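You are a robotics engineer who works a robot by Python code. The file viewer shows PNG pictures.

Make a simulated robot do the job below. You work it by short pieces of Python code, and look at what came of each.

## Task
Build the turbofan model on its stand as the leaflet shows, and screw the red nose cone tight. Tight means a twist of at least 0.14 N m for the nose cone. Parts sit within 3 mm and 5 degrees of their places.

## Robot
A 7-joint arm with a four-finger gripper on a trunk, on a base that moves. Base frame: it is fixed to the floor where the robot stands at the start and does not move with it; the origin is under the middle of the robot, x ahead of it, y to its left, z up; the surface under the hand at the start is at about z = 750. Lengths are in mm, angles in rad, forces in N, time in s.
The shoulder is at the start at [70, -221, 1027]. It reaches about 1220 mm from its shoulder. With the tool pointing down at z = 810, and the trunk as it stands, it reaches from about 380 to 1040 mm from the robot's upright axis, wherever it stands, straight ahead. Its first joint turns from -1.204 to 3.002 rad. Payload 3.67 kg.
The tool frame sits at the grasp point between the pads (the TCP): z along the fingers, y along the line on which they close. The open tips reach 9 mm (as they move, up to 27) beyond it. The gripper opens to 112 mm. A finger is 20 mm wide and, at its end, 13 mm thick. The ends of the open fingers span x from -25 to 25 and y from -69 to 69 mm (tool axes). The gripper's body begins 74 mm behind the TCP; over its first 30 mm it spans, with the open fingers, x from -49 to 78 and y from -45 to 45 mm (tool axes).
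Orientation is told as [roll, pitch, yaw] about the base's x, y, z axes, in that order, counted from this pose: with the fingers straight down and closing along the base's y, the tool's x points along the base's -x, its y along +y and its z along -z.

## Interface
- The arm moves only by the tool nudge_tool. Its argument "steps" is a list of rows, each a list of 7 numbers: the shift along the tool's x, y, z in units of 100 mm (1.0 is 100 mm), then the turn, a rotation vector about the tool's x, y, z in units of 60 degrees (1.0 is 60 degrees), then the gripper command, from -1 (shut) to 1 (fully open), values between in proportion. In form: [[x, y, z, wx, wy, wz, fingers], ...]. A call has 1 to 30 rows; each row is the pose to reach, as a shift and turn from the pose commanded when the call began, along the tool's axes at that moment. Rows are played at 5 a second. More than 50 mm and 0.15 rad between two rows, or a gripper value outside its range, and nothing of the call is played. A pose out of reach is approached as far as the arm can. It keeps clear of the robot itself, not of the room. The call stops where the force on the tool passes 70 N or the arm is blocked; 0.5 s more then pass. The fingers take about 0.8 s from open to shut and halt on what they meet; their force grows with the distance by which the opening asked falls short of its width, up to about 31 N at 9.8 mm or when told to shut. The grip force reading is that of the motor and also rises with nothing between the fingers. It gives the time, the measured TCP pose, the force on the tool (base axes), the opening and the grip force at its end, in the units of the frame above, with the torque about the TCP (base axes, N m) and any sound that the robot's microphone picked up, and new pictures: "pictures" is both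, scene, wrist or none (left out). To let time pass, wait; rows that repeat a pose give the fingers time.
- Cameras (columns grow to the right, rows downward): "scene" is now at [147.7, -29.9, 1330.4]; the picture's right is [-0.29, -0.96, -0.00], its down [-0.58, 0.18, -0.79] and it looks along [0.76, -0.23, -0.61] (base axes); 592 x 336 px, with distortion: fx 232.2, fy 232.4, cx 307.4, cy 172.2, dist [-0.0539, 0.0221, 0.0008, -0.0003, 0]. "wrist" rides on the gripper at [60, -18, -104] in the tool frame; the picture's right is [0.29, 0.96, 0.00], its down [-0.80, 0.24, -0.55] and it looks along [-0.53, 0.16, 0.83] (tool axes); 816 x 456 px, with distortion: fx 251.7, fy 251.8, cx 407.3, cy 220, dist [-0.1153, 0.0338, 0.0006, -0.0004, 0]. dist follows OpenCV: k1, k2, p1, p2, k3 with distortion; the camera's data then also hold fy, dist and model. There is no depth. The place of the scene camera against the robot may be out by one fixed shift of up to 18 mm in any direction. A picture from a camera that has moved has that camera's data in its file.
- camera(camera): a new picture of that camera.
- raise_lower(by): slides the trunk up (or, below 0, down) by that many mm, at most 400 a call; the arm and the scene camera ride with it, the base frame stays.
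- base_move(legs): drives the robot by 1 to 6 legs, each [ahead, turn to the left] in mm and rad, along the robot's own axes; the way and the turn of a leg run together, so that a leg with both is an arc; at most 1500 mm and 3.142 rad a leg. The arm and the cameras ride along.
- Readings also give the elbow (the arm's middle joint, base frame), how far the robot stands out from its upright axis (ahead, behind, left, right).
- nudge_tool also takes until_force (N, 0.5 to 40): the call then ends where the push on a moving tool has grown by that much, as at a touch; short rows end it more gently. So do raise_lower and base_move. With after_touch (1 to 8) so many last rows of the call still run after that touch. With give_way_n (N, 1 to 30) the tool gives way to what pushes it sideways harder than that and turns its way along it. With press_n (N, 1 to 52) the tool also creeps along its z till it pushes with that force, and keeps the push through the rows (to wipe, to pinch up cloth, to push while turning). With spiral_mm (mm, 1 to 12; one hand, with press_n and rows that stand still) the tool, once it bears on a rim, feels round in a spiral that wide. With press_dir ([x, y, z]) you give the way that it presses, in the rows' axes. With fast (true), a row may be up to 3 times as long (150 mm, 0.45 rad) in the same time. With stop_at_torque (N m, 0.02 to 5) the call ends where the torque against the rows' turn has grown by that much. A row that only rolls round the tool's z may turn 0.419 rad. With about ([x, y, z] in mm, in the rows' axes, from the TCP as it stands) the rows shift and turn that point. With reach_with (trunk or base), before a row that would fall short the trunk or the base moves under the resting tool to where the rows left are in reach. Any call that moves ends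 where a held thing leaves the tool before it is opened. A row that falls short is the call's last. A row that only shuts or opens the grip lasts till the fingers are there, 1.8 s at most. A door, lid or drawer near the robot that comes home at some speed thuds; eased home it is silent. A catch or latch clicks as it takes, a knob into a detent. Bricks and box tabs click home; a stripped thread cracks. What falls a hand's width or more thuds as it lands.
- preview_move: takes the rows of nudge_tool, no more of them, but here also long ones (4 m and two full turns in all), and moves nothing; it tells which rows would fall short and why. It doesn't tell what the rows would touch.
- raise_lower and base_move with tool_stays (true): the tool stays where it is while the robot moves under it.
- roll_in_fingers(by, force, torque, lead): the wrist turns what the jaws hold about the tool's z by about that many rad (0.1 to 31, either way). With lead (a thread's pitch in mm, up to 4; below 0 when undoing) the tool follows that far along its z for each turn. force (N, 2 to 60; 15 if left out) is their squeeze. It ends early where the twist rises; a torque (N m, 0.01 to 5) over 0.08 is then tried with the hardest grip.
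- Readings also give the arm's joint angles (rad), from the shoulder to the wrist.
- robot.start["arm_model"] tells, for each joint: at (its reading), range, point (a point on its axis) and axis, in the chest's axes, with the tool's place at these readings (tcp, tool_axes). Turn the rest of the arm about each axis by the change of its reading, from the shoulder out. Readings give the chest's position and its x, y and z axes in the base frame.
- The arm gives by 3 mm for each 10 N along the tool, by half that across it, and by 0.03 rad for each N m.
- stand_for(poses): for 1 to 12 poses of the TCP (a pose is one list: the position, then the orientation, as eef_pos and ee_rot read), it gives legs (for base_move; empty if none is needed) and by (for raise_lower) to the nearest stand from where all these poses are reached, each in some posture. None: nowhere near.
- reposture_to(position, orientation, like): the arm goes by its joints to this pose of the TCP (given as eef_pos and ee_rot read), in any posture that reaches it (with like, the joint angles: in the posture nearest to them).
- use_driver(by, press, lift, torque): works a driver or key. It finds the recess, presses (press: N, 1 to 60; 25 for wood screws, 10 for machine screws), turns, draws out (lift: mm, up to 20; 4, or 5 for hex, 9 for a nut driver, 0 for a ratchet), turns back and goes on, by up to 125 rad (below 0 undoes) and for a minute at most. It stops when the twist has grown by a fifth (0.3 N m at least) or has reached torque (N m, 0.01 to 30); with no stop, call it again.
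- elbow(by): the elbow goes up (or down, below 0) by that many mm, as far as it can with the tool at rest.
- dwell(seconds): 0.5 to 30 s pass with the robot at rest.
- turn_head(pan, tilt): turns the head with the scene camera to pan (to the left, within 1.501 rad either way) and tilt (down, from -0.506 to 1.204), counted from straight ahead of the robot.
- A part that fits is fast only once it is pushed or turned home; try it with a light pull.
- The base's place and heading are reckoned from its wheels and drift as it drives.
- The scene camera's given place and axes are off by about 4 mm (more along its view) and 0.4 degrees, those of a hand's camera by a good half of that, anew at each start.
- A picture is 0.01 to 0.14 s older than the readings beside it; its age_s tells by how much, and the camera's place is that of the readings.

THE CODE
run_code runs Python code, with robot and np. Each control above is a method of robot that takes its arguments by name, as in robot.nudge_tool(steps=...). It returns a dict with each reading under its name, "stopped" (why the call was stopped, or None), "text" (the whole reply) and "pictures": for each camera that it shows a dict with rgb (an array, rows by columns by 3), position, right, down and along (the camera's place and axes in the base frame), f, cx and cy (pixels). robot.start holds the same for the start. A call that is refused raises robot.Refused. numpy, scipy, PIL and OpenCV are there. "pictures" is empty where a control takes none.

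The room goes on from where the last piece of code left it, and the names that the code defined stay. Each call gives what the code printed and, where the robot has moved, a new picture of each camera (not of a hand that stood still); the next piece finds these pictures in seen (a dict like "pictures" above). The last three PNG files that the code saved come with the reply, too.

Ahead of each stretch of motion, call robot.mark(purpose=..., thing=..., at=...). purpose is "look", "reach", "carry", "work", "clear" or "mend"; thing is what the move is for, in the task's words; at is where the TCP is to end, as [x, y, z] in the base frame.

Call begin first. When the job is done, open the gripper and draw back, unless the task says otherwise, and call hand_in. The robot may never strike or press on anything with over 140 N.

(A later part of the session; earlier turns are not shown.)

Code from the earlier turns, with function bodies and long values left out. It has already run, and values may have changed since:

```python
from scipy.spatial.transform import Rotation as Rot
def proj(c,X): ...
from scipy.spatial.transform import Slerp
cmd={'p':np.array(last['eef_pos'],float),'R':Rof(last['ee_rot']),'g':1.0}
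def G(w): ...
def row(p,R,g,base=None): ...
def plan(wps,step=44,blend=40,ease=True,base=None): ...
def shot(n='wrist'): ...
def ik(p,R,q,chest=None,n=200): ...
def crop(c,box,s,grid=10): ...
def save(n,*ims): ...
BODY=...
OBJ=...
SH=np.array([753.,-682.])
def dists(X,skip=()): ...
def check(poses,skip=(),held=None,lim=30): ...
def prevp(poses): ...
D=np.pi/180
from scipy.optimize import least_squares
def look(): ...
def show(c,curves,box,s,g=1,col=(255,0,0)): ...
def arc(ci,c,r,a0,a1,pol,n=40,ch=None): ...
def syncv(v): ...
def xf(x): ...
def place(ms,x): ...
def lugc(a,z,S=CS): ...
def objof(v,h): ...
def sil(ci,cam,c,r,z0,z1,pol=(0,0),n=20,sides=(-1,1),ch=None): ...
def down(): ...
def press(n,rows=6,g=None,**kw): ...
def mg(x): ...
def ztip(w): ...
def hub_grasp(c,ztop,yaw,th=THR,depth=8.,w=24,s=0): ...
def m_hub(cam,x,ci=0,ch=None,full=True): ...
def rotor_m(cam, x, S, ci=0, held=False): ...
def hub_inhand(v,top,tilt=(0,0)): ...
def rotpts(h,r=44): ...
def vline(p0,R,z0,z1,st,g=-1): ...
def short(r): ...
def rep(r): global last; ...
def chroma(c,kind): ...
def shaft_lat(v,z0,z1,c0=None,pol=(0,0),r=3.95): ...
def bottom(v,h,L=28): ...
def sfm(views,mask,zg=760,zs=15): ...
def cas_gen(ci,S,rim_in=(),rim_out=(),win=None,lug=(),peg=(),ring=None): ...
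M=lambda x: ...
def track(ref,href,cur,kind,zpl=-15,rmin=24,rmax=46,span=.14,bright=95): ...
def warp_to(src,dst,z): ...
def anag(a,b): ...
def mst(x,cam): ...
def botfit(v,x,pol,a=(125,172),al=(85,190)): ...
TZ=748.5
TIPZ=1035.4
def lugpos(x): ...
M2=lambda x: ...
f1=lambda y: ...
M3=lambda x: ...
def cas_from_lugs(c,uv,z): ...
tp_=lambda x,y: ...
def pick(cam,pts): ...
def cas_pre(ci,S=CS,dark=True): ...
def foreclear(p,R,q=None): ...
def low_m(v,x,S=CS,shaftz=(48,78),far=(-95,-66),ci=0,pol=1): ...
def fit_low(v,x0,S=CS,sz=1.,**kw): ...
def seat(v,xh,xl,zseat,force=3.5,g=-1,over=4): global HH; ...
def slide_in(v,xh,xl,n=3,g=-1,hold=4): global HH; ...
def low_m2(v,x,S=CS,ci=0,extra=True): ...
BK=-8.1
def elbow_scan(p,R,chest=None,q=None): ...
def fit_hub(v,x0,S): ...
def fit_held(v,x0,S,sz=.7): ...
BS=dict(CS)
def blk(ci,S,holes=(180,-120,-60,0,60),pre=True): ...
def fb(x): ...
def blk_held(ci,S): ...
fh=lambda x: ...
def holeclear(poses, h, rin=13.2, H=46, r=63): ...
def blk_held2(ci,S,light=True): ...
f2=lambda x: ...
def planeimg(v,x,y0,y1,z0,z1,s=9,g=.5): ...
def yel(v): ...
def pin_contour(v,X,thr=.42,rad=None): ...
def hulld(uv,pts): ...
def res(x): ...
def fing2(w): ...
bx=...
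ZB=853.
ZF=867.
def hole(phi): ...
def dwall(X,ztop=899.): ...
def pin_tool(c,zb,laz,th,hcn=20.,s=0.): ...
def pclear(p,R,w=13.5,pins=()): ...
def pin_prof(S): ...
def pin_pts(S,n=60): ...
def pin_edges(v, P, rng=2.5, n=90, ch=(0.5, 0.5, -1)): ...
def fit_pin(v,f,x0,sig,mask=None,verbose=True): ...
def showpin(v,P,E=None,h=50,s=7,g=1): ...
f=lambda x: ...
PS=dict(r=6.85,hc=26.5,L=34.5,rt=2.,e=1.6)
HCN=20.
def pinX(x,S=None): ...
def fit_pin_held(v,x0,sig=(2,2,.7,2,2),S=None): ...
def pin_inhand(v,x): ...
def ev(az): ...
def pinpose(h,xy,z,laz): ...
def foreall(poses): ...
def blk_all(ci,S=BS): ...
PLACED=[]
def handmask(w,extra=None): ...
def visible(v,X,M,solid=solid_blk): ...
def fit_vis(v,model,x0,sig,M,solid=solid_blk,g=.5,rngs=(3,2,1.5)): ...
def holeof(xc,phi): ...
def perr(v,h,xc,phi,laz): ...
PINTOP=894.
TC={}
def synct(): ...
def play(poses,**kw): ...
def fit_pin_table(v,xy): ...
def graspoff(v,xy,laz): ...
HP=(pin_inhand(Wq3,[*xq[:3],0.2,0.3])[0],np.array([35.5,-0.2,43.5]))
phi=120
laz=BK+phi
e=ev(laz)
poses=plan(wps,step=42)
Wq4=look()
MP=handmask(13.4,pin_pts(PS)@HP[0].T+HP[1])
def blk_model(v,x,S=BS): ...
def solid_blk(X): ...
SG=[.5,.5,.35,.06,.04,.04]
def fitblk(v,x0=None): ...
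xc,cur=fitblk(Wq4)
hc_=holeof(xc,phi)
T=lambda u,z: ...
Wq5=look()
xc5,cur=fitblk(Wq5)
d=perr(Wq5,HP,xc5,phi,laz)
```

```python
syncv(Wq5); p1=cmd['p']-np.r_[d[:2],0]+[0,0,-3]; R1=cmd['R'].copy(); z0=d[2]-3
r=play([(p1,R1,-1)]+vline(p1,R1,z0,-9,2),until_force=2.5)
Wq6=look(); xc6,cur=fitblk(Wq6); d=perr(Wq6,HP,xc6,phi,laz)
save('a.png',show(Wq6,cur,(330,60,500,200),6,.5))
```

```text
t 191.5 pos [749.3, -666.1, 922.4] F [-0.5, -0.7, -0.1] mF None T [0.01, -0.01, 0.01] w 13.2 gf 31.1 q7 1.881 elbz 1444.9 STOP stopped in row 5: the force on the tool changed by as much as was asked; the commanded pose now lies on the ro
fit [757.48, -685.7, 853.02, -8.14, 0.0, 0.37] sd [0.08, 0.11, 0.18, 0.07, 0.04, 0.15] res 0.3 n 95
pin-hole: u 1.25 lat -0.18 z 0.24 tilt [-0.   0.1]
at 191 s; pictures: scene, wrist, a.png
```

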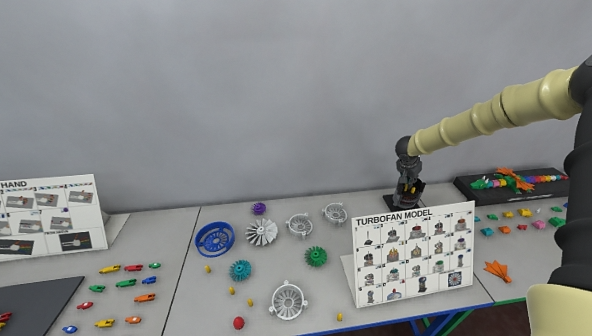

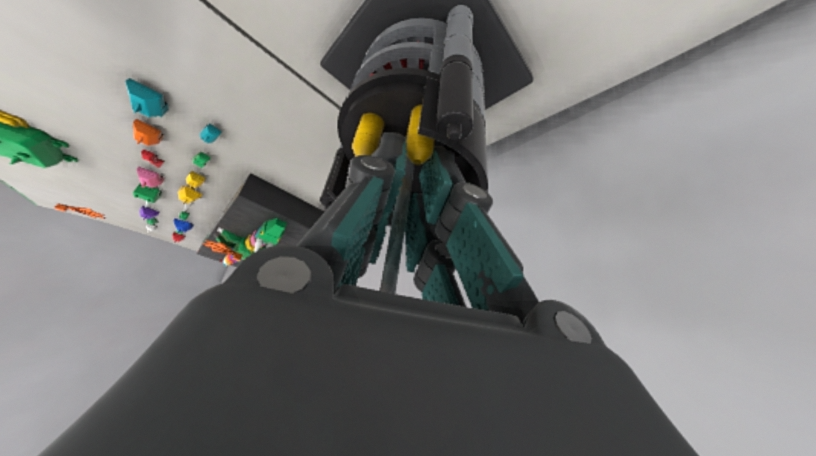

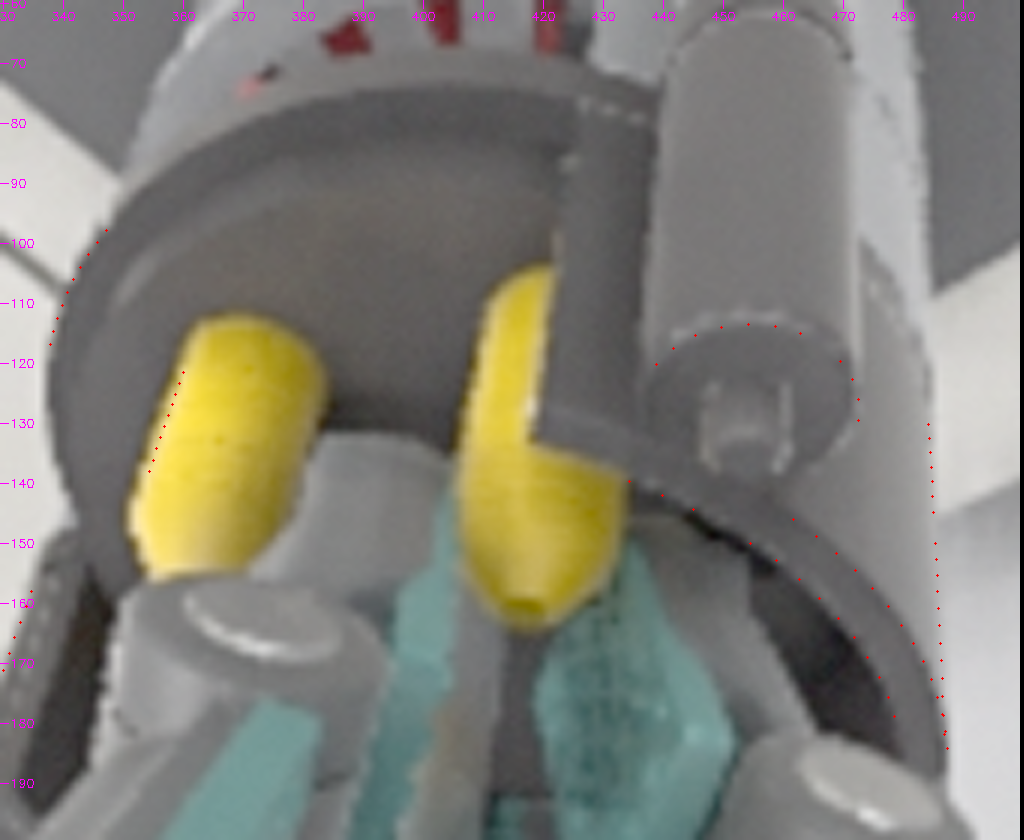

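```python
robot.mark(purpose='work',thing='yellow pin',at=[float(v) for v in Wq6['tp']+[0,0,-8]])
r=press(3,rows=2,spiral_mm=2)
Wq7=look(); xc7,cur=fitblk(Wq7); d=perr(Wq7,HP,xc7,phi,laz)
save('a.png',show(Wq7,cur,(330,60,500,200),6,.5))
```

```text
t 196.1 pos [750.1, -665.4, 913.7] F [-1.2, -0.4, 2.4] mF [0.29, -0.24, 1.97] T [-0.01, 0.08, 0.02] w 13.2 gf 30.8 q7 1.911 elbz 1443.6 STOP stopped in row 2: it sank and bears again, or is held from two sides; the commanded pose is now the measured o
    {'the tool went since the first touch': [0.7, -1.0, -8.0]}
fit [758.14, -684.84, 852.07, -8.65, -0.01, 0.01] sd [0.09, 0.13, 0.24, 0.12, 0.04, 0.04] res 0.5 n 96
pin-hole: u -0.19 lat 0.21 z -7.58 tilt [-0.1 -0.5]
at 196 s; pictures: scene, wrist, a.png
```

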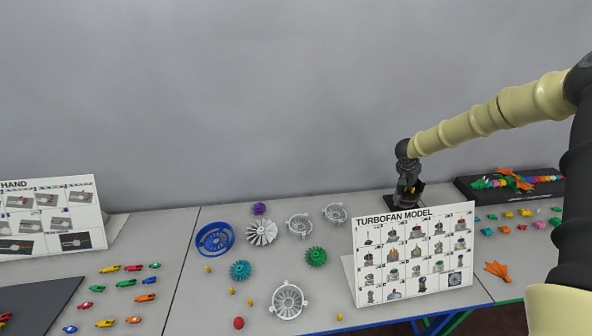

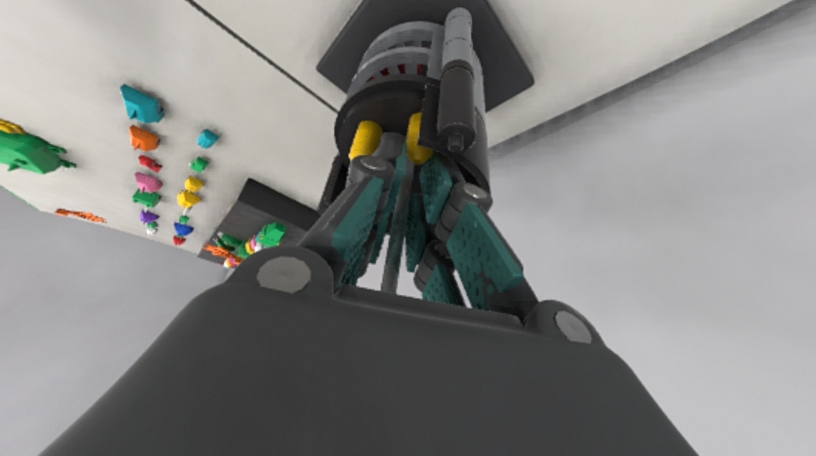

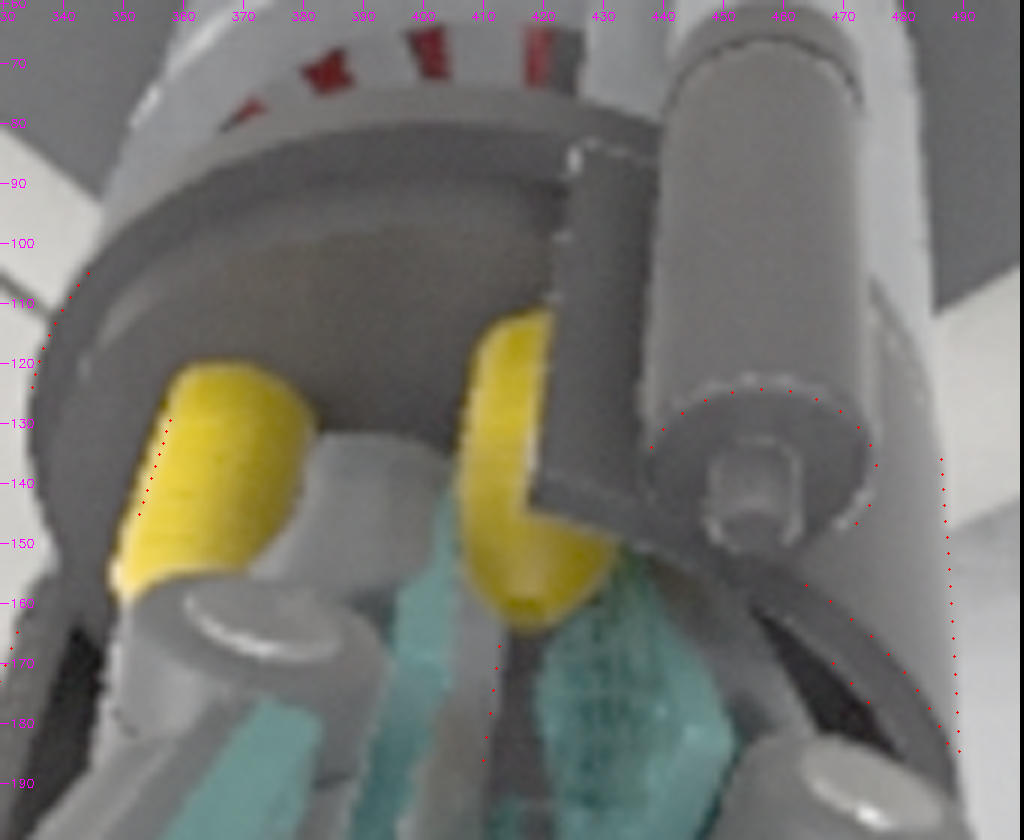

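```python
PLACED.append(120)
for k,xy in dict(p1=(399.5,-212.2),p2=(520.6,42.7),p3=(575.6,97.2)).items(): OBJ[k]=(*xy,7,35)
OBJ['whiteL']=(489.5,-74.5,63,35)
def minclear(p,R,w,skip):
    X=np.vstack([BODY,bx,fing2(w)])@R.T+p; d=dists(X,skip); k=min(d,key=lambda k:d[k] if k!='table' else 1e9); return k,round(d[k]),round(d['table'])
for k in('p1','p2','p3','p4'):
    print(k,[(LA,)+minclear(*pin_tool(OBJ[k],TZ,LA,62,HCN),24,(k,)) for LA in range(80,261,20)])
print(BODY[BODY[:,0]>60].round()[:5], len(BODY))
sc=shot('scene'); save('a.png',crop(sc,(130,170,400,336),5))
```

```text
p1 [(80, 'whiteL', -15, 20), (100, 'whiteL', 5, 20), (120, 'whiteL', 43, 20), (140, 'leaf', 47, 20), (160, 'leaf', 44, 20), (180, 'leaf', 43, 20), (200, 'leaf', 41, 20), (220, 'leaf', 34, 20), (240, 'leaf', 21, 20), (260, 'leaf', -3, 20)]
p2 [(80, 'cone', 11, 20), (100, 'cone', 3, 20), (120, 'cone', 6, 20), (140, 'cone', 11, 20), (160, 'cone', 7, 20), (180, 'cone', 3, 20), (200, 'whiteL', 2, 20), (220, 'whiteL', -15, 20), (240, 'whiteL', -15, 20), (260, 'whiteL', -15, 20)]
p3 [(80, 'teal', 9, 20), (100, 'teal', 12, 20), (120, 'teal', 17, 20), (140, 'teal', 22, 20), (160, 'cone', -2, 20), (180, 'cone', -11, 20), (200, 'cone', -9, 20), (220, 'whiteL', -12, 20), (240, 'whiteL', -12, 20), (260, 'whiteL', -5, 20)]
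p4 [(80, 'blue', 30, 20), (100, 'blue', 28, 20), (120, 'blue', 28, 20), (140, 'blue', 31, 20), (160, 'blue', 35, 20), (180, 'p3', 25, 20), (200, 'p3', -5, 20), (220, 'teal', -10, 20), (240, 'teal', -10, 20), (260, 'teal', -10, 20)]
[[  65.  -40. -137.]
 [  65.  -40. -130.]
 [  65.  -40. -123.]
 [  65.  -40. -116.]
 [  65.  -40. -110.]] 1988
at 196 s; pictures: a.png
```

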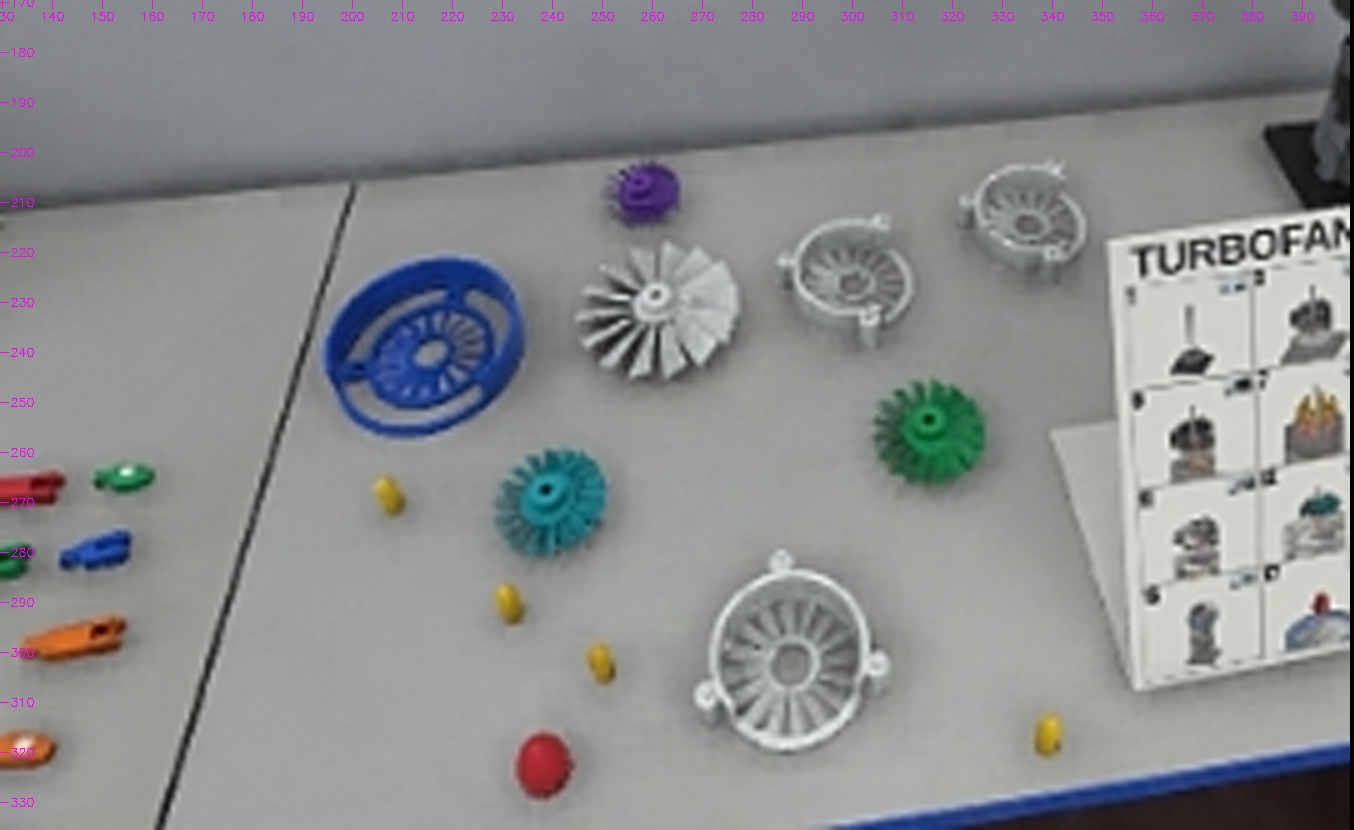

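```python
syncv(Wq7); p0,R0_=cmd['p'].copy(),cmd['R'].copy(); e=ev(112)
THB=62.; LA=120.
pg,Rg=pin_tool(OBJ['p1'],TZ,LA,THB,HCN,s=-.7); ppre=pg+[0,0,36]+ev(LA)*6
sl=Slerp([0,1],Rot.from_matrix([R0_,Rg])); S_=lambda u:sl(u).as_matrix()
wps=[(p0+[0,0,30]+e*2,R0_,G(17),10),(p0+e*45+[0,0,46],R0_,G(22),25),(np.array([700,-420,985.]),S_(.1),G(24),90),(np.array([600,-185,940.]),S_(.6),G(24),90),(ppre+[25,28,40],Rg,G(24),40),(ppre,Rg,G(24),0)]
poses=plan(wps,step=45,base=dict(p=p0,R=R0_,g=G(17)))
poses=[(p0+[0,0,9],R0_,G(17))]+poses
check(poses[2:],lim=50); prevp(poses); foreall(poses+[(pg,Rg,1)])
for q in poses[:4]: print(q[0].round(),pclear(q[0],q[1],w=(q[2]+1)*56,pins=[180,120]))
q=np.array(last['joint angles'])
for p,R,g in poses+[(pg,Rg,1)]: q,er,pts=ik(p,R,q)
print(pts.round())
```

```text
clear: {'leaf': (37, 7.3), 'shaft': (23, 0.0), 'stack': (19, 0.0), 'p1': (21, 17.0)} wrist-shoulder 423 703 rows 18
would fall short: row 16, 17, 18, 19, 20 (row 16: joint 6, 7 at its end (1 is at the shoulder); short by 27.0 mm and 0.035 rad; another posture of the arm reaches the last pose; with reach_with the robot looks for a place from which the rows are in reach)
forearm [149, 157, 160, 155, 147, 141, 131, 117, 106, 105, 119, 146, 176, 180, 133, 116, 112, 100, 82, 76, 52] q end [1.46, 0.5, 0.78, 2.38, -2.32, -2.01, 3.0]
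[ 750. -666.  923.] {'wall': 4.2, 'shF': 2.8, 'shB': 8.8, 'floor': 20.2, 'leaf': 136.0, 'room': 99.8, 'pin180': 5.9, 'pin120': 0.9}
[ 749. -664.  937.] {'wall': 9.5, 'shF': 2.8, 'shB': 10.7, 'floor': 34.9, 'leaf': 133.4, 'room': 100.8, 'pin180': 18.7, 'pin120': 14.3}
[ 736. -629.  957.] {'wall': 21.3, 'shF': 23.4, 'shB': 49.3, 'floor': 58.2, 'leaf': 115.7, 'room': 119.3, 'pin180': 52.6, 'pin120': 45.6}
[ 727. -588.  964.] {'wall': 48.0, 'shF': 63.0, 'shB': 92.1, 'floor': 83.4, 'leaf': 102.1, 'room': 134.3, 'pin180': 79.9, 'pin120': 71.0}
[[  70. -136. 1247.]
 [  70. -222. 1247.]
 [ 206. -297. 1232.]
 [ 532. -450. 1170.]
 [ 493. -327. 1080.]
 [ 347.  -75.  933.]
 [ 369. -112.  899.]]
at 196 s; pictures: scene, wrist
```

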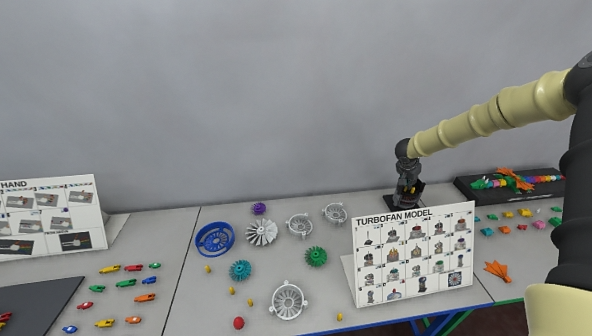

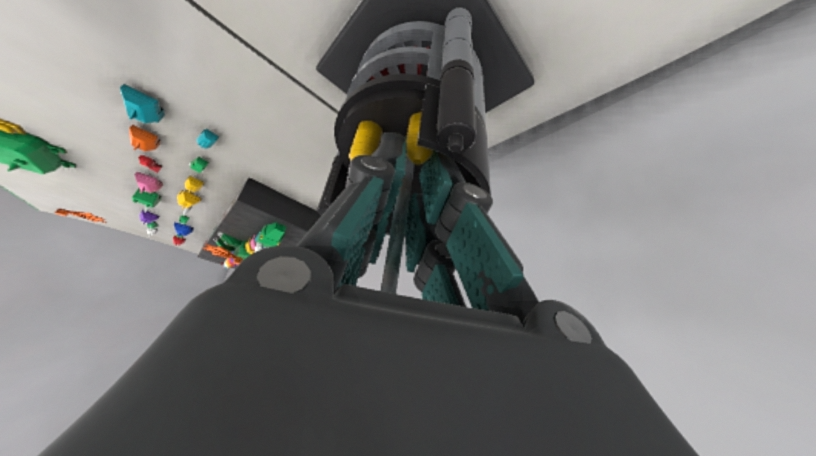

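```python
out=[(p0+e*45+[0,0,46],R0_,0),(np.array([700,-420,1000.]),R0_,0)]
def tryseq(name,seq):
    print('--',name); 
    ps=plan(seq,step=130,ease=False); r=robot.preview_move(steps=[row(*q) for q in ps[-30:]]); print(r['text'][:260]); foreall(plan(seq,step=60)); 
for k,LA,th in(('p4',165,60),('p4',130,62),('p3',135,62),('p2',140,62),('p1',170,28),('p1',200,28)):
    pg,Rg=pin_tool(OBJ[k],TZ,LA,th,HCN)
    tryseq((k,LA,th),out+[(np.r_[650,-170,1000.],Rg,0),(pg+[0,0,60],Rg,0),(pg,Rg,0)])
for phi,la,th in((0,172,60),(60,232,62),(-60,112,62),(-120,232,28)):
    pg,Rg=pin_tool(hole(phi),ZF-8,la,th,HCN)
    tryseq((phi,la,th),[(p0+e*45+[0,0,46],R0_,0),(p0+e*45+[0,0,190],R0_,0),(pg+[0,0,180],Rg,0),(pg,Rg,0)])
```

```text
-- ('p4', 165, 60)
every row is in reach
forearm [151, 159, 155, 152, 148, 125, 113, 115, 127, 145, 170, 205, 238, 271, 301, 328, 349, 341, 335] q end [1.78, -0.34, 0.65, 1.76, -2.27, -1.43, 2.7]
-- ('p4', 130, 62)
every row is in reach
forearm [151, 159, 155, 153, 149, 131, 132, 161, 205, 252, 290, 325, 355, 381, 401, 380, 344, 331] q end [1.65, -0.4, 0.73, 1.42, -1.82, -1.7, 2.75]
-- ('p3', 135, 62)
every row is in reach
forearm [151, 159, 155, 153, 149, 130, 129, 154, 197, 241, 278, 312, 341, 357, 377, 348, 331] q end [1.72, -0.35, 0.7, 1.8, -1.85, -1.71, 3.0]
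-- ('p2', 140, 62)
every row is in reach
forearm [152, 159, 155, 152, 146, 126, 129, 159, 203, 244, 274, 278, 262, 238, 210, 199] q end [1.54, -0.13, 0.82, 2.01, -2.13, -2.0, 3.0]
-- ('p1', 170, 28)
would fall short: row 7, 8 (row 7: joint 4 at its end (1 is at the shoulder); short by 83.0 mm and 0.0 rad; the last pose is in reach with the trunk moved by 50.0 mm; with reach_with the robot looks for a place from which the rows are in reach)
forearm [151, 159, 155, 152, 150, 139, 135, 139, 149, 162, 161, 150, 151, 134, 121, 124, 129] q end [1.27, 1.0, 1.03, 2.51, -2.78, -1.45, 1.95]
-- ('p1', 200, 28)
would fall short: row 8, 9 (row 8: joint 4 at its end (1 is at the shoulder); short by 72.0 mm and 0.0 rad; the last pose is in reach with the trunk moved by 50.0 mm; with reach_with the robot looks for a place from which the rows are in reach)
forearm [151, 159, 155, 152, 150, 140, 132, 129, 128, 129, 132, 136, 140, 129, 119, 121, 111, 107, 116, 121] q end [-0.09, 1.01, 2.57, 2.51, -2.7, -1.3, 0.7]
-- (0, 172, 60)
every row is in reach
forearm [151, 179, 223, 262, 246, 226, 207, 188, 170, 151, 98, 48, 6, -13] q end [1.51, 1.46, 1.2, 1.7, -2.86, -0.36, 1.41]
-- (60, 232, 62)
every row is in reach
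forearm [152, 181, 227, 263, 249, 235, 221, 209, 198, 188, 178, 165, 161, 163, 168, 136, 96, 67, 55] q end [1.84, 1.25, 0.64, 1.2, 0.15, -0.95, -1.96]
-- (-60, 112, 62)
every row is in reach
forearm [151, 177, 219, 260, 245, 221, 192, 152, 120, 98, 90] q end [2.11, 0.66, 0.04, 1.66, -2.31, -1.05, 2.57]
-- (-120, 232, 28)
every row is in reach
forearm [151, 181, 226, 266, 261, 256, 252, 248, 246, 243, 240, 238, 237, 239, 241, 203, 160, 127, 113] q end [2.09, 1.22, 0.52, 1.3, -0.69, -0.9, -1.31]
at 196 s; pictures: scene, wrist
```

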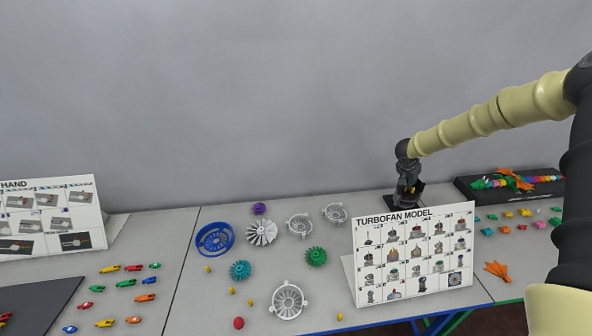

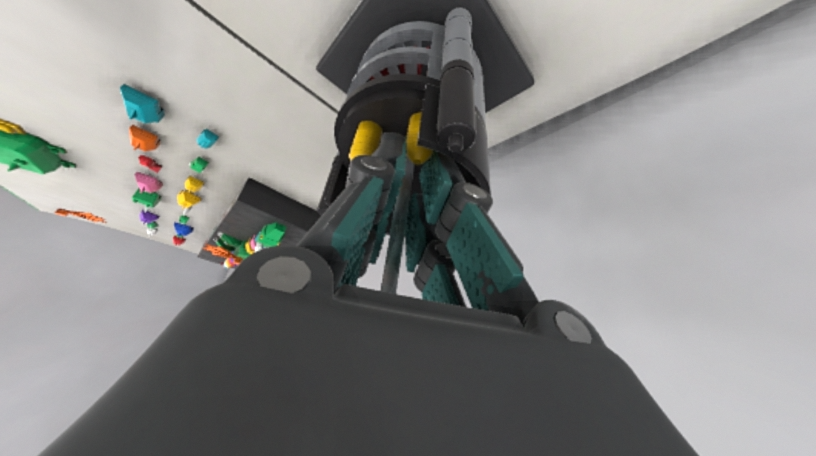

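```python
for th in(56,60):
    pg,Rg=pin_tool(hole(0),ZF-8,172,th,HCN); print(th,pclear(pg,Rg))
    q=np.array(last['joint angles'])
    for p,R,g in plan([(p0+e*45+[0,0,46],R0_,0),(p0+e*45+[0,0,190],R0_,0),(pg+[0,0,180],Rg,0),(pg,Rg,0)],step=40): q,er,pts=ik(p,R,q)
    elbow_scan(pg,Rg,q=q)
print(robot.start['arm_model'])
```

```text
56 {'wall': 0.9, 'shF': 2.7, 'shB': 6.5, 'floor': 11.7, 'leaf': 42.7, 'room': 70.5}
  elbow [ 194.8 -725.9 1289.4] clear 12 q [2.15, 1.35, 0.45, 1.69, -2.85, -0.32, 1.56]
  elbow [ 195.8 -725.5 1291.2] clear 13 q [2.16, 1.35, 0.44, 1.69, -2.86, -0.32, 1.57]
  elbow [ 195.8 -725.5 1291.2] clear 13 q [2.16, 1.35, 0.44, 1.69, -2.86, -0.32, 1.58]
  elbow [ 195.8 -725.5 1291.2] clear 13 q [2.16, 1.35, 0.44, 1.69, -2.86, -0.32, 1.58]
  elbow [ 195.8 -725.5 1291.2] clear 13 q [2.16, 1.35, 0.44, 1.69, -2.86, -0.32, 1.58]
  elbow [ 195.8 -725.5 1291.2] clear 13 q [2.16, 1.35, 0.44, 1.69, -2.86, -0.32, 1.58]
  elbow [ 195.8 -725.5 1291.2] clear 13 q [2.16, 1.35, 0.44, 1.69, -2.86, -0.32, 1.58]
  elbow [ 195.8 -725.5 1291.2] clear 13 q [2.16, 1.35, 0.44, 1.69, -2.86, -0.32, 1.58]
60 {'wall': 2.0, 'shF': 2.7, 'shB': 14.6, 'floor': 11.8, 'leaf': 30.7, 'room': 73.4}
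  elbow [ 160.  -734.7 1227.9] clear -13 q [1.51, 1.46, 1.2, 1.7, -2.86, -0.36, 1.41]
  elbow [ 160.  -734.7 1228. ] clear -13 q [1.51, 1.46, 1.19, 1.7, -2.86, -0.36, 1.41]
  elbow [ 160.  -734.7 1228. ] clear -13 q [1.51, 1.46, 1.19, 1.7, -2.86, -0.36, 1.41]
  elbow [ 160.  -734.7 1228. ] clear -13 q [1.51, 1.46, 1.19, 1.7, -2.86, -0.36, 1.41]
  elbow [ 160.  -734.7 1228. ] clear -13 q [1.51, 1.46, 1.19, 1.7, -2.86, -0.36, 1.41]
  elbow [ 160.  -734.7 1228. ] clear -13 q [1.51, 1.46, 1.19, 1.7, -2.86, -0.36, 1.41]
  elbow [ 160.  -734.7 1228. ] clear -13 q [1.51, 1.46, 1.19, 1.7, -2.86, -0.36, 1.41]
  elbow [ 160.  -734.7 1228. ] clear -13 q [1.51, 1.46, 1.19, 1.7, -2.86, -0.36, 1.41]
{'at': [2.96008, 0.40596, 0.48084, 2.1937, -0.52133, -1.03376, 0.73339], 'range': [[-1.15192, 2.96706], [-0.40143, 2.56563], [-2.56563, 2.56563], [0.03491, 2.51327], [-2.86234, 2.86234], [-2.00713, 2.00713], [-3.00197, 3.00197]], 'point': [[69.9, -135.8, 0.1], [69.9, -221.1, 0.2], [95.8, -282.7, 141.2], [189.2, -410.7, 470.9], [311.5, -325.0, 419.5], [519.8, -137.2, 252.6], [519.8, -137.2, 197.6]], 'axis': [[0.0, -1.0, 0.0003], [0.9836, -0.0001, -0.1805], [0.1658, -0.3945, 0.9038], [-0.3918, 0.8147, 0.4275], [0.6382, 0.5753, -0.5115], [0.6698, -0.7426, 0.0005], [0.0004, -0.0003, -1.0]], 'slides': [False, False, False, False, False, False, False], 'tcp': [519.9, -137.3, 31.1], 'tool_axes': [[-1.0, -0.0005, -0.0004], [-0.0005, 1.0, -0.0003], [0.0004, -0.0003, -1.0]]}
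at 196 s; pictures: none, as the robot has not moved
```

```python
THB=62.; LA=140.; KP='p3'
pg,Rg=pin_tool(OBJ[KP],TZ,LA,THB,HCN,s=-.7); ppre=pg+[0,0,38]+ev(LA)*4
sl=Slerp([0,1],Rot.from_matrix([R0_,Rg])); S_=lambda u:sl(u).as_matrix()
wps=[(p0+[0,0,30]+e*2,R0_,G(17),10),(p0+e*45+[0,0,46],R0_,G(22),25),(np.array([715,-380,975.]),S_(.12),G(24),100),(np.array([640,-40,925.]),S_(.8),G(24),100),(ppre+[8,-14,34],Rg,G(24),30),(ppre,Rg,G(24),0)]
poses=plan(wps,step=46,base=dict(p=p0,R=R0_,g=G(17)))
poses=[(p0+[0,0,9],R0_,G(17))]+poses
check(poses[2:],lim=50); prevp(poses+[(pg,Rg,1)]); foreall(poses+[(pg,Rg,1)]); print(minclear(pg,Rg,24,(KP,)))
```

```text
clear: {'shaft': (23, 0.0), 'stack': (18, 0.0), 'teal': (43, 19.0), 'p3': (23, 19.0)} wrist-shoulder 547 704 rows 20
every row is in reach
forearm [149, 157, 160, 155, 147, 140, 132, 122, 114, 117, 131, 154, 183, 214, 247, 279, 309, 338, 364, 390, 383, 376, 347] q end [1.76, -0.39, 0.67, 1.84, -1.89, -1.65, 3.0]
('teal', 21, 20)
at 196 s; pictures: scene, wrist
```

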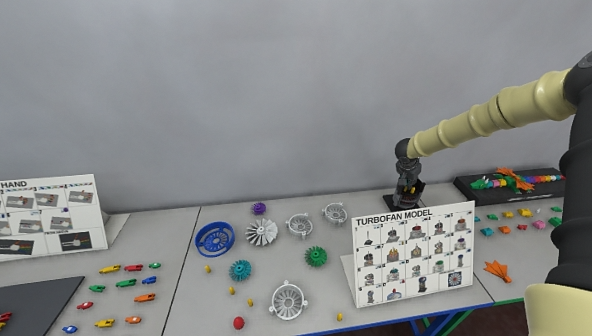

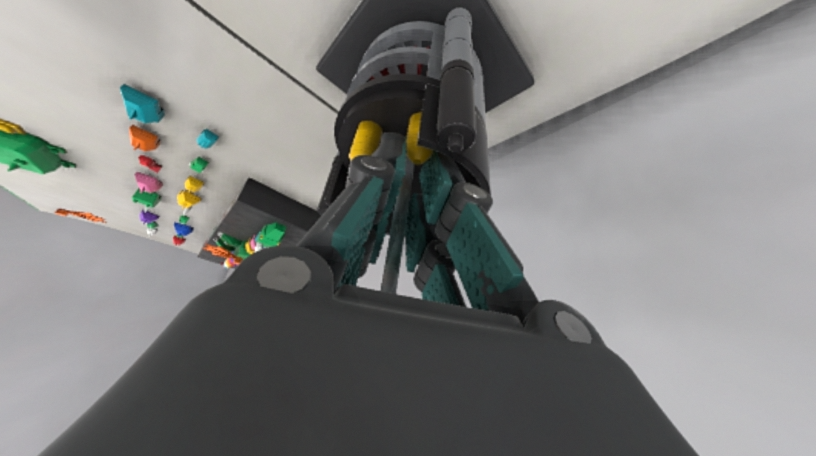

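```python
robot.mark(purpose='clear',thing='yellow pin',at=[float(v) for v in poses[2][0]])
r=play([(p0,R0_,G(17))]); TC.update(p=cmd['p'].copy(),R=cmd['R'].copy())
robot.mark(purpose='reach',thing='yellow pin',at=[float(v) for v in pg])
r=play(poses); print(r['joint angles'],r['chest position'])
Ws=look(); print(Ws['tp']-ppre)
xp,im=fit_pin_table(Ws,OBJ[KP]); save('a.png',im)
```

```text
t 196.7 pos [749.9, -665.4, 913.3] F [0.5, 0.5, -0.2] mF [0.21, -0.54, 0.66] T [0.0, 0.01, 0.02] w 17.1 gf 0.0 q7 1.909 elbz 1443.6 
t 202.3 pos [565.7, 104.7, 838.4] F [0.3, 0.6, -0.2] mF None T [-0.01, -0.01, -0.01] w 23.1 gf 0.0 q7 2.955 elbz 1306.6 
[1.745, -0.286, 0.775, 1.89, -1.944, -1.778, 2.955] [0.1, 0.2, 1246.7]
[ 1.8 -1.7 -1.9]
pin [579.54, 94.91] sd [0.07, 0.05] res 0.22 80
at 202 s; pictures: scene, wrist, a.png
```

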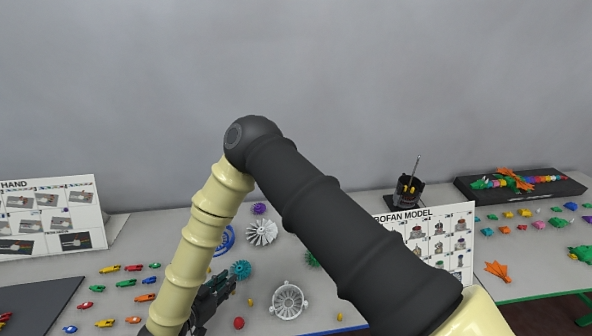

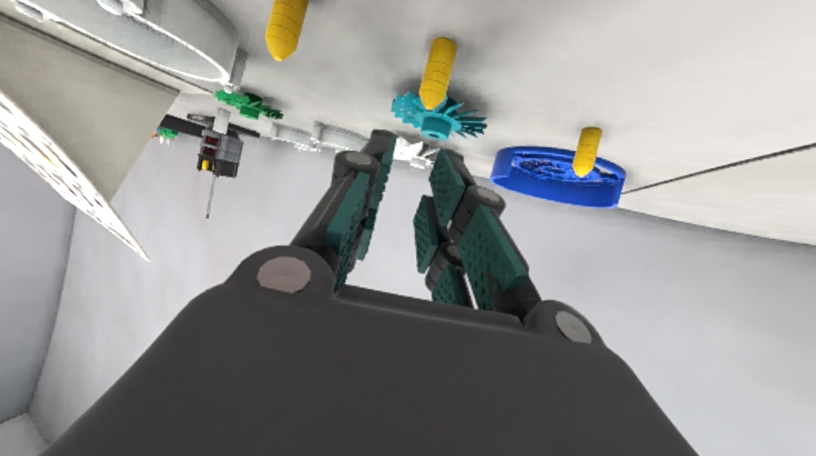

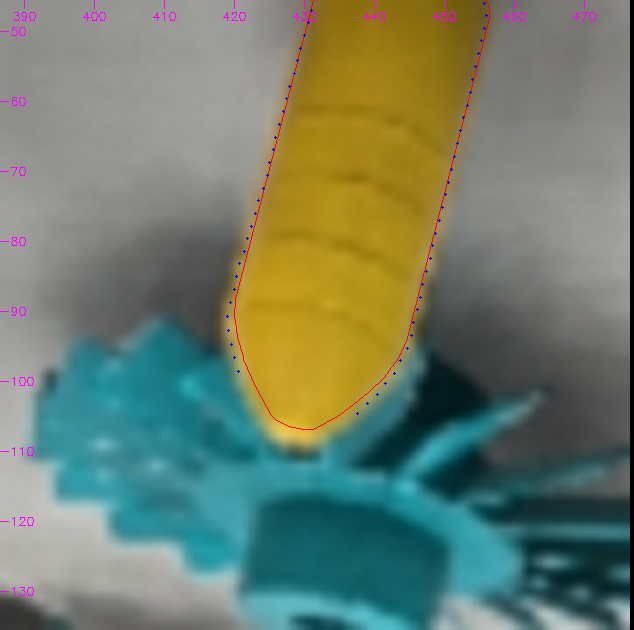

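```python
def fit_pin_free(v,xy,z0=TZ+1.5,sig=(2,2,2),S=None):
    f=lambda x:pin_pts(S or PS)+x[:3]
    c=pin_contour(v,np.array([*xy[:2],TZ+17])); x0=np.r_[xy[:2],z0]
    x=least_squares(lambda x:np.r_[hulld(proj(v,f(x)),c)/3,(x-x0)/sig],x0,loss='soft_l1').x
    x,E=fit_pin(v,f,x,np.array(sig)*2); return x,showpin(v,f(x),E,45,6)
ims=[]
for k in('p3','p4'):
    x,im=fit_pin_free(Ws,OBJ[k]); ims.append(im); print(k,OBJ[k])
x,E=fit_pin(Ws,lambda x:pin_pts(dict(PS,r=x[3],hc=x[4],L=x[5],e=x[6],rt=x[7]))+x[:3],[575.6,97.2,TZ+2,6.85,26.5,34.5,1.6,2],[.2,.2,2,1,3,3,1,1])
ims.append(showpin(Ws,pin_pts(dict(PS,r=x[3],hc=x[4],L=x[5],e=x[6],rt=x[7]))+x[:3],E,45,6))
save('a.png',*ims)
```

```text
pin [576.48, 96.82, 750.93] sd [0.22, 0.14, 0.14] res 0.13 90
p3 (575.6, 97.2, 7, 35)
pin [681.15, 176.29, 750.66] sd [0.55, 0.04, 0.18] res 0.24 90
p4 (678.4, 174, 7, 36)
pin [575.68, 97.34, 751.39, 6.7, 26.88, 34.55, 1.49, 1.97] sd [0.2, 0.13, 0.16, 0.03, 0.55, 0.19, 0.2, 0.24] res 0.13 90
at 202 s; pictures: a.png
```

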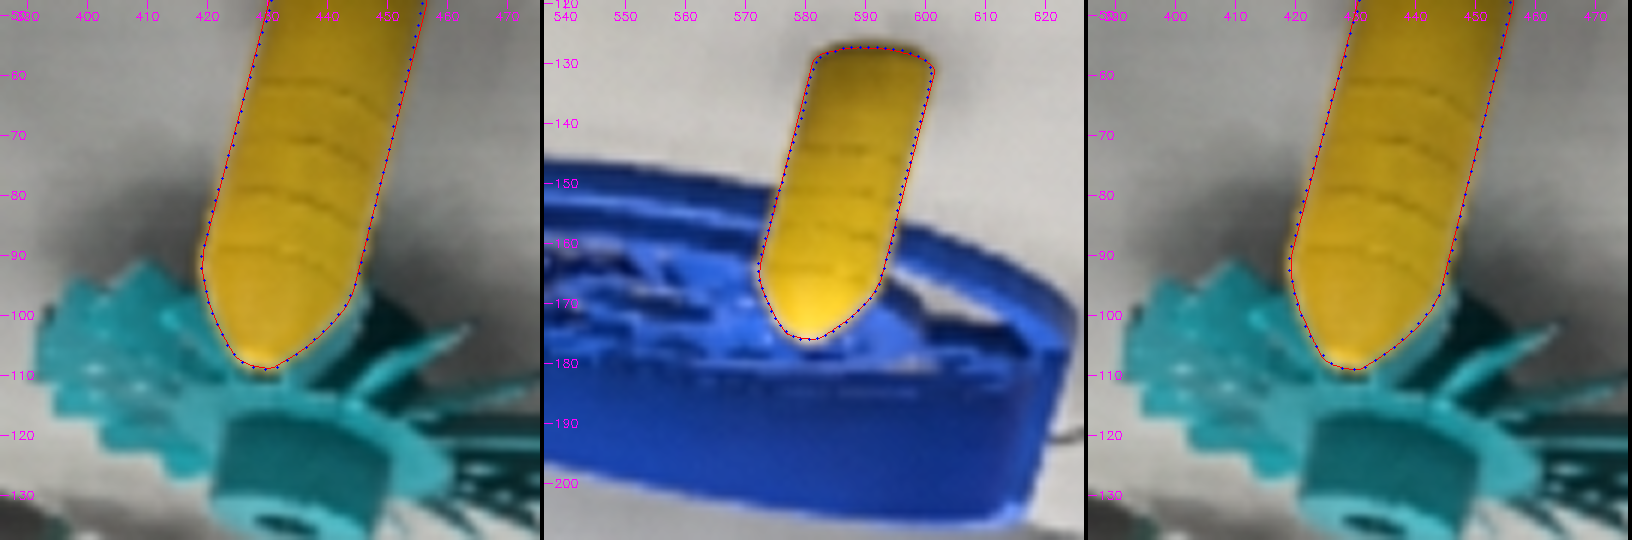

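```python
PS=dict(r=6.78,hc=26.7,L=34.55,rt=2.,e=1.5)
xp,im=fit_pin_free(Ws,OBJ[KP])
syncv(Ws); pg,Rg=pin_tool(xp[:2],xp[2],LA,THB,HCN,s=-.7); print(pg-cmd['p'])
r=play([(pg+[0,0,22],Rg,G(23)),(pg+[0,0,6],Rg,G(23)),(pg,Rg,G(23))])
Ws2=look(); xp2,im=fit_pin_free(Ws2,xp,xp[2]); save('a.png',im)
def graspoff(v,x,laz):
    c=v['tp']+v['tR']@[25,0,26.]; d=c-x[:3]; e=ev(laz); print('corner-pin: u %.2f lat %.2f height %.2f'%(d@e,d@np.array([-e[1],e[0],0]),d[2])); return d
d=graspoff(Ws2,xp2,LA)
```

```text
pin [576.09, 97.07, 751.15] sd [0.2, 0.13, 0.13] res 0.13 90
[  1.7  -1.  -33.4]
t 203.5 pos [568.2, 103.4, 805.9] F [0.4, 0.5, 0.4] mF None T [0.0, -0.01, -0.01] w 23.1 gf 0.0 q7 2.953 elbz 1282.7 
pin [575.38, 97.64, 751.18] sd [0.22, 0.14, 0.08] res 0.22 90
corner-pin: u -0.61 lat 0.62 height 20.49
at 204 s; pictures: scene, wrist, a.png
```

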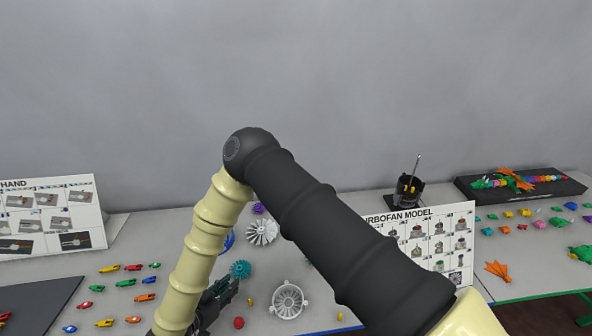

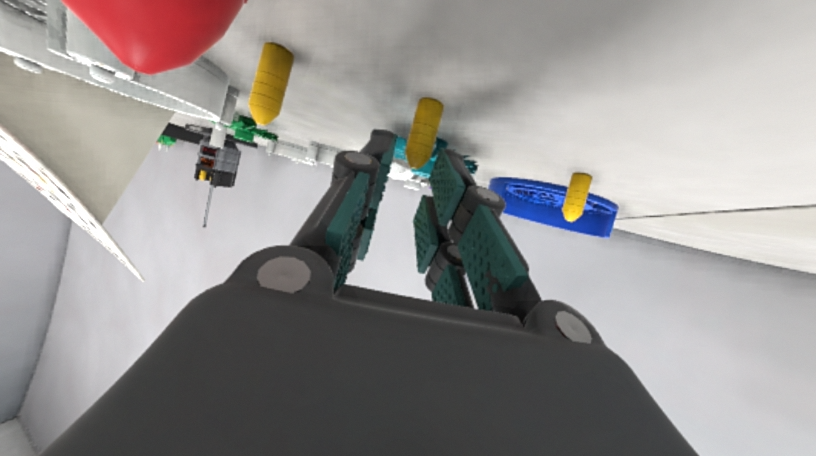

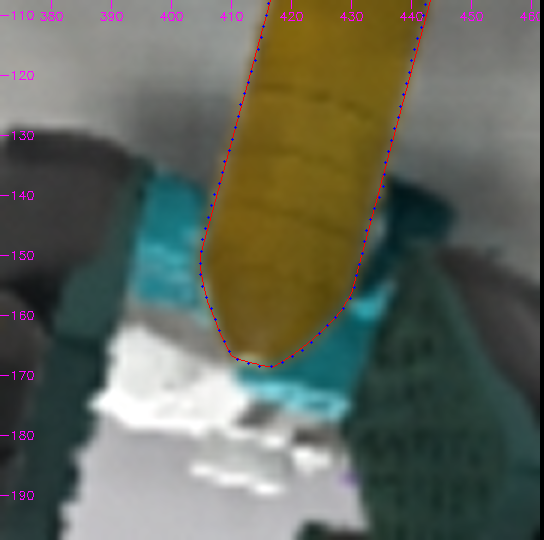

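```python
r=play([(cmd['p'],cmd['R'],-1)]); OBJ.pop(KP)
Ws3=look()
def inhand_from(v2,x2,v3):
    pb=v2['tR'].T@(x2[:3]-v2['tp']); print('in hand before',pb.round(2)); b=v3['tp']+v3['tR']@np.array([pb[0],-.2,pb[2]])
    xq,E=fit_pin_held(v3,[*b,0,0],sig=(.6,.6,.4,.7,.7)); h=pin_inhand(v3,xq); print('held',h[1].round(2)); save('a.png',showpin(v3,pinX(xq),E,50,7)); return h,xq
HP,xq=inhand_from(Ws2,xp2,Ws3)
synct(); print('true cmd - measured',cmd['p']-Ws3['tp']); p0,R0_=cmd['p'].copy(),cmd['R'].copy()
phi=-60; laz=BK+phi+180; e=ev(laz)
pA,RA=pinpose(HP,hole(phi),1012,laz); pB,_=pinpose(HP,hole(phi)+e[:2]*4,1052,laz); pC,_=pinpose(HP,hole(phi)+e[:2]*230,1056,laz)
sl=Slerp([0,1],Rot.from_matrix([R0_,RA]))
wps=[(p0+[0,0,70],R0_,-1,40),(np.array([630,-120,1020.]),sl(.5).as_matrix(),-1,120),(pC,RA,-1,100),(pB,RA,-1,14),(pA,RA,-1,0)]
poses=plan(wps,step=46); hp=pin_pts(PS,12)@HP[0].T+HP[1]
check(poses,held=hp,lim=60); prevp(poses); foreall(poses)
for q in poses[-5:]: b=q[0]+q[1]@HP[1]; print(b.round(),'u',round((b[:2]-SH)@e[:2],1))
```

```text
t 204.1 pos [568.3, 103.3, 805.8] F [-1.0, -0.1, 1.1] mF [0.24, 0.24, 0.48] T [0.01, 0.02, 0.01] w 14.2 gf 31.4 q7 2.953 elbz 1282.7 
in hand before [43.3  0.8 35.1]
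pin [575.02, 96.77, 751.19, -0.18, -0.46] sd [0.24, 0.17, 0.1, 0.44, 0.69] res 0.18 85
held [43.2 -0.1 35.2]
true cmd - measured [-1.2  1.5  1.5]
clear: {'leaf': (36, 13.0), 'table': (29, 0.0), 'shaft': (9, 20.3), 'teal': (28, 0.0), 'cone': (59, 0.0), 'p2': (59, 0.0)} wrist-shoulder 507 701 rows 23
every row is in reach
forearm [315, 327, 320, 309, 298, 287, 274, 258, 240, 219, 196, 173, 153, 141, 138, 143, 154, 164, 175, 187, 199, 186, 175] q end [2.38, 0.88, 0.2, 1.74, -2.27, -1.24, 2.17]
[ 729. -611. 1054.] u 79.8
[ 746. -653. 1053.] u 34.8
[ 763. -694. 1052.] u -10.2
[ 770. -712. 1028.] u -29.5
[ 771. -714. 1012.] u -31.0
at 204 s; pictures: scene, wrist, a.png
```

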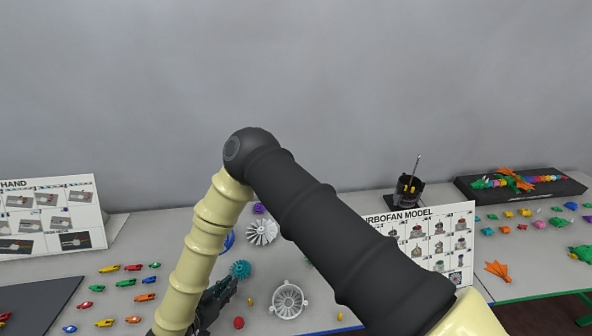

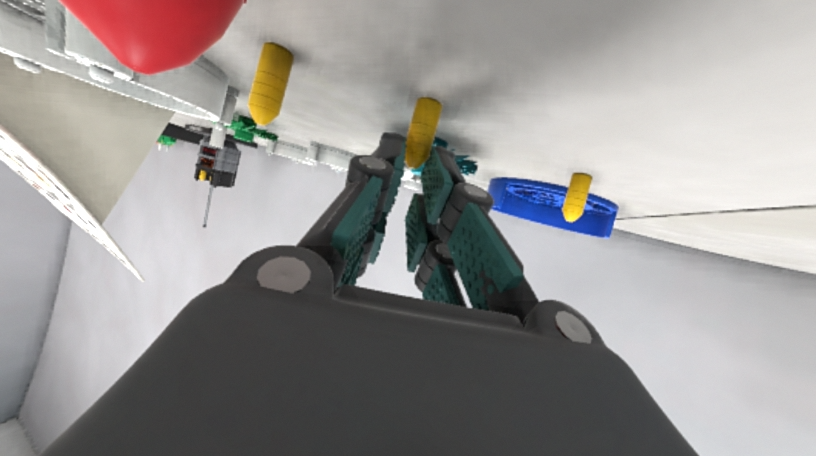

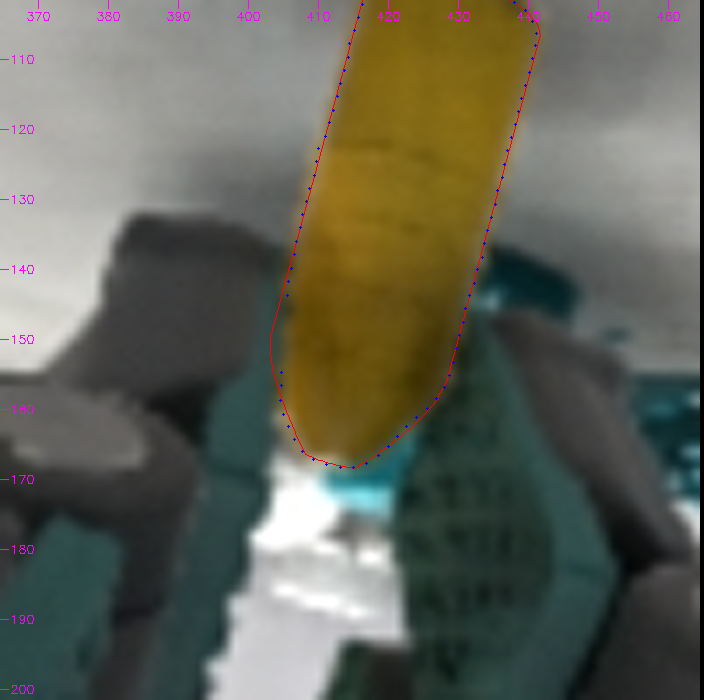

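```python
T=lambda u,z:(*pinpose(HP,SH+e[:2]*u,z,laz),-1)
path=poses[:-4]+[T(38,1054),T(2,1054),T(-22,1047),T(-30,1030),T(-31.05,1013)]
robot.mark(purpose='carry',thing='yellow pin',at=[float(v) for v in pinpose(HP,hole(phi),ZF-8,laz)[0]])
r=play(path); print(r['joint angles'])
Ws4=look(); b=objof(Ws4,HP); print(b.round(2),hole(phi))
c,dd=shaft_lat(Ws4,985,1018,pol=(0,0))
save('a.png',show(Ws4,[m[1] for m in sil(0,Ws4,c,3.95,960,1034)],(340,0,520,200),5,.7))
```

```text
t 210.1 pos [768.5, -704.6, 1067.8] F [-1.1, 0.9, -0.6] mF None T [0.02, 0.03, -0.03] w 14.2 gf 30.8 q7 2.176 elbz 1465.7 
[2.382, 0.878, 0.195, 1.742, -2.269, -1.239, 2.176]
[ 770.9 -714.5 1013.5  -68.1    0.1    0. ] [ 770.7 -713.6]
shaft lateral 0.16 r 3.91 -> [ 759.2 -684.7] view dir [0.51, -0.86]
at 210 s; pictures: scene, wrist, a.png
```

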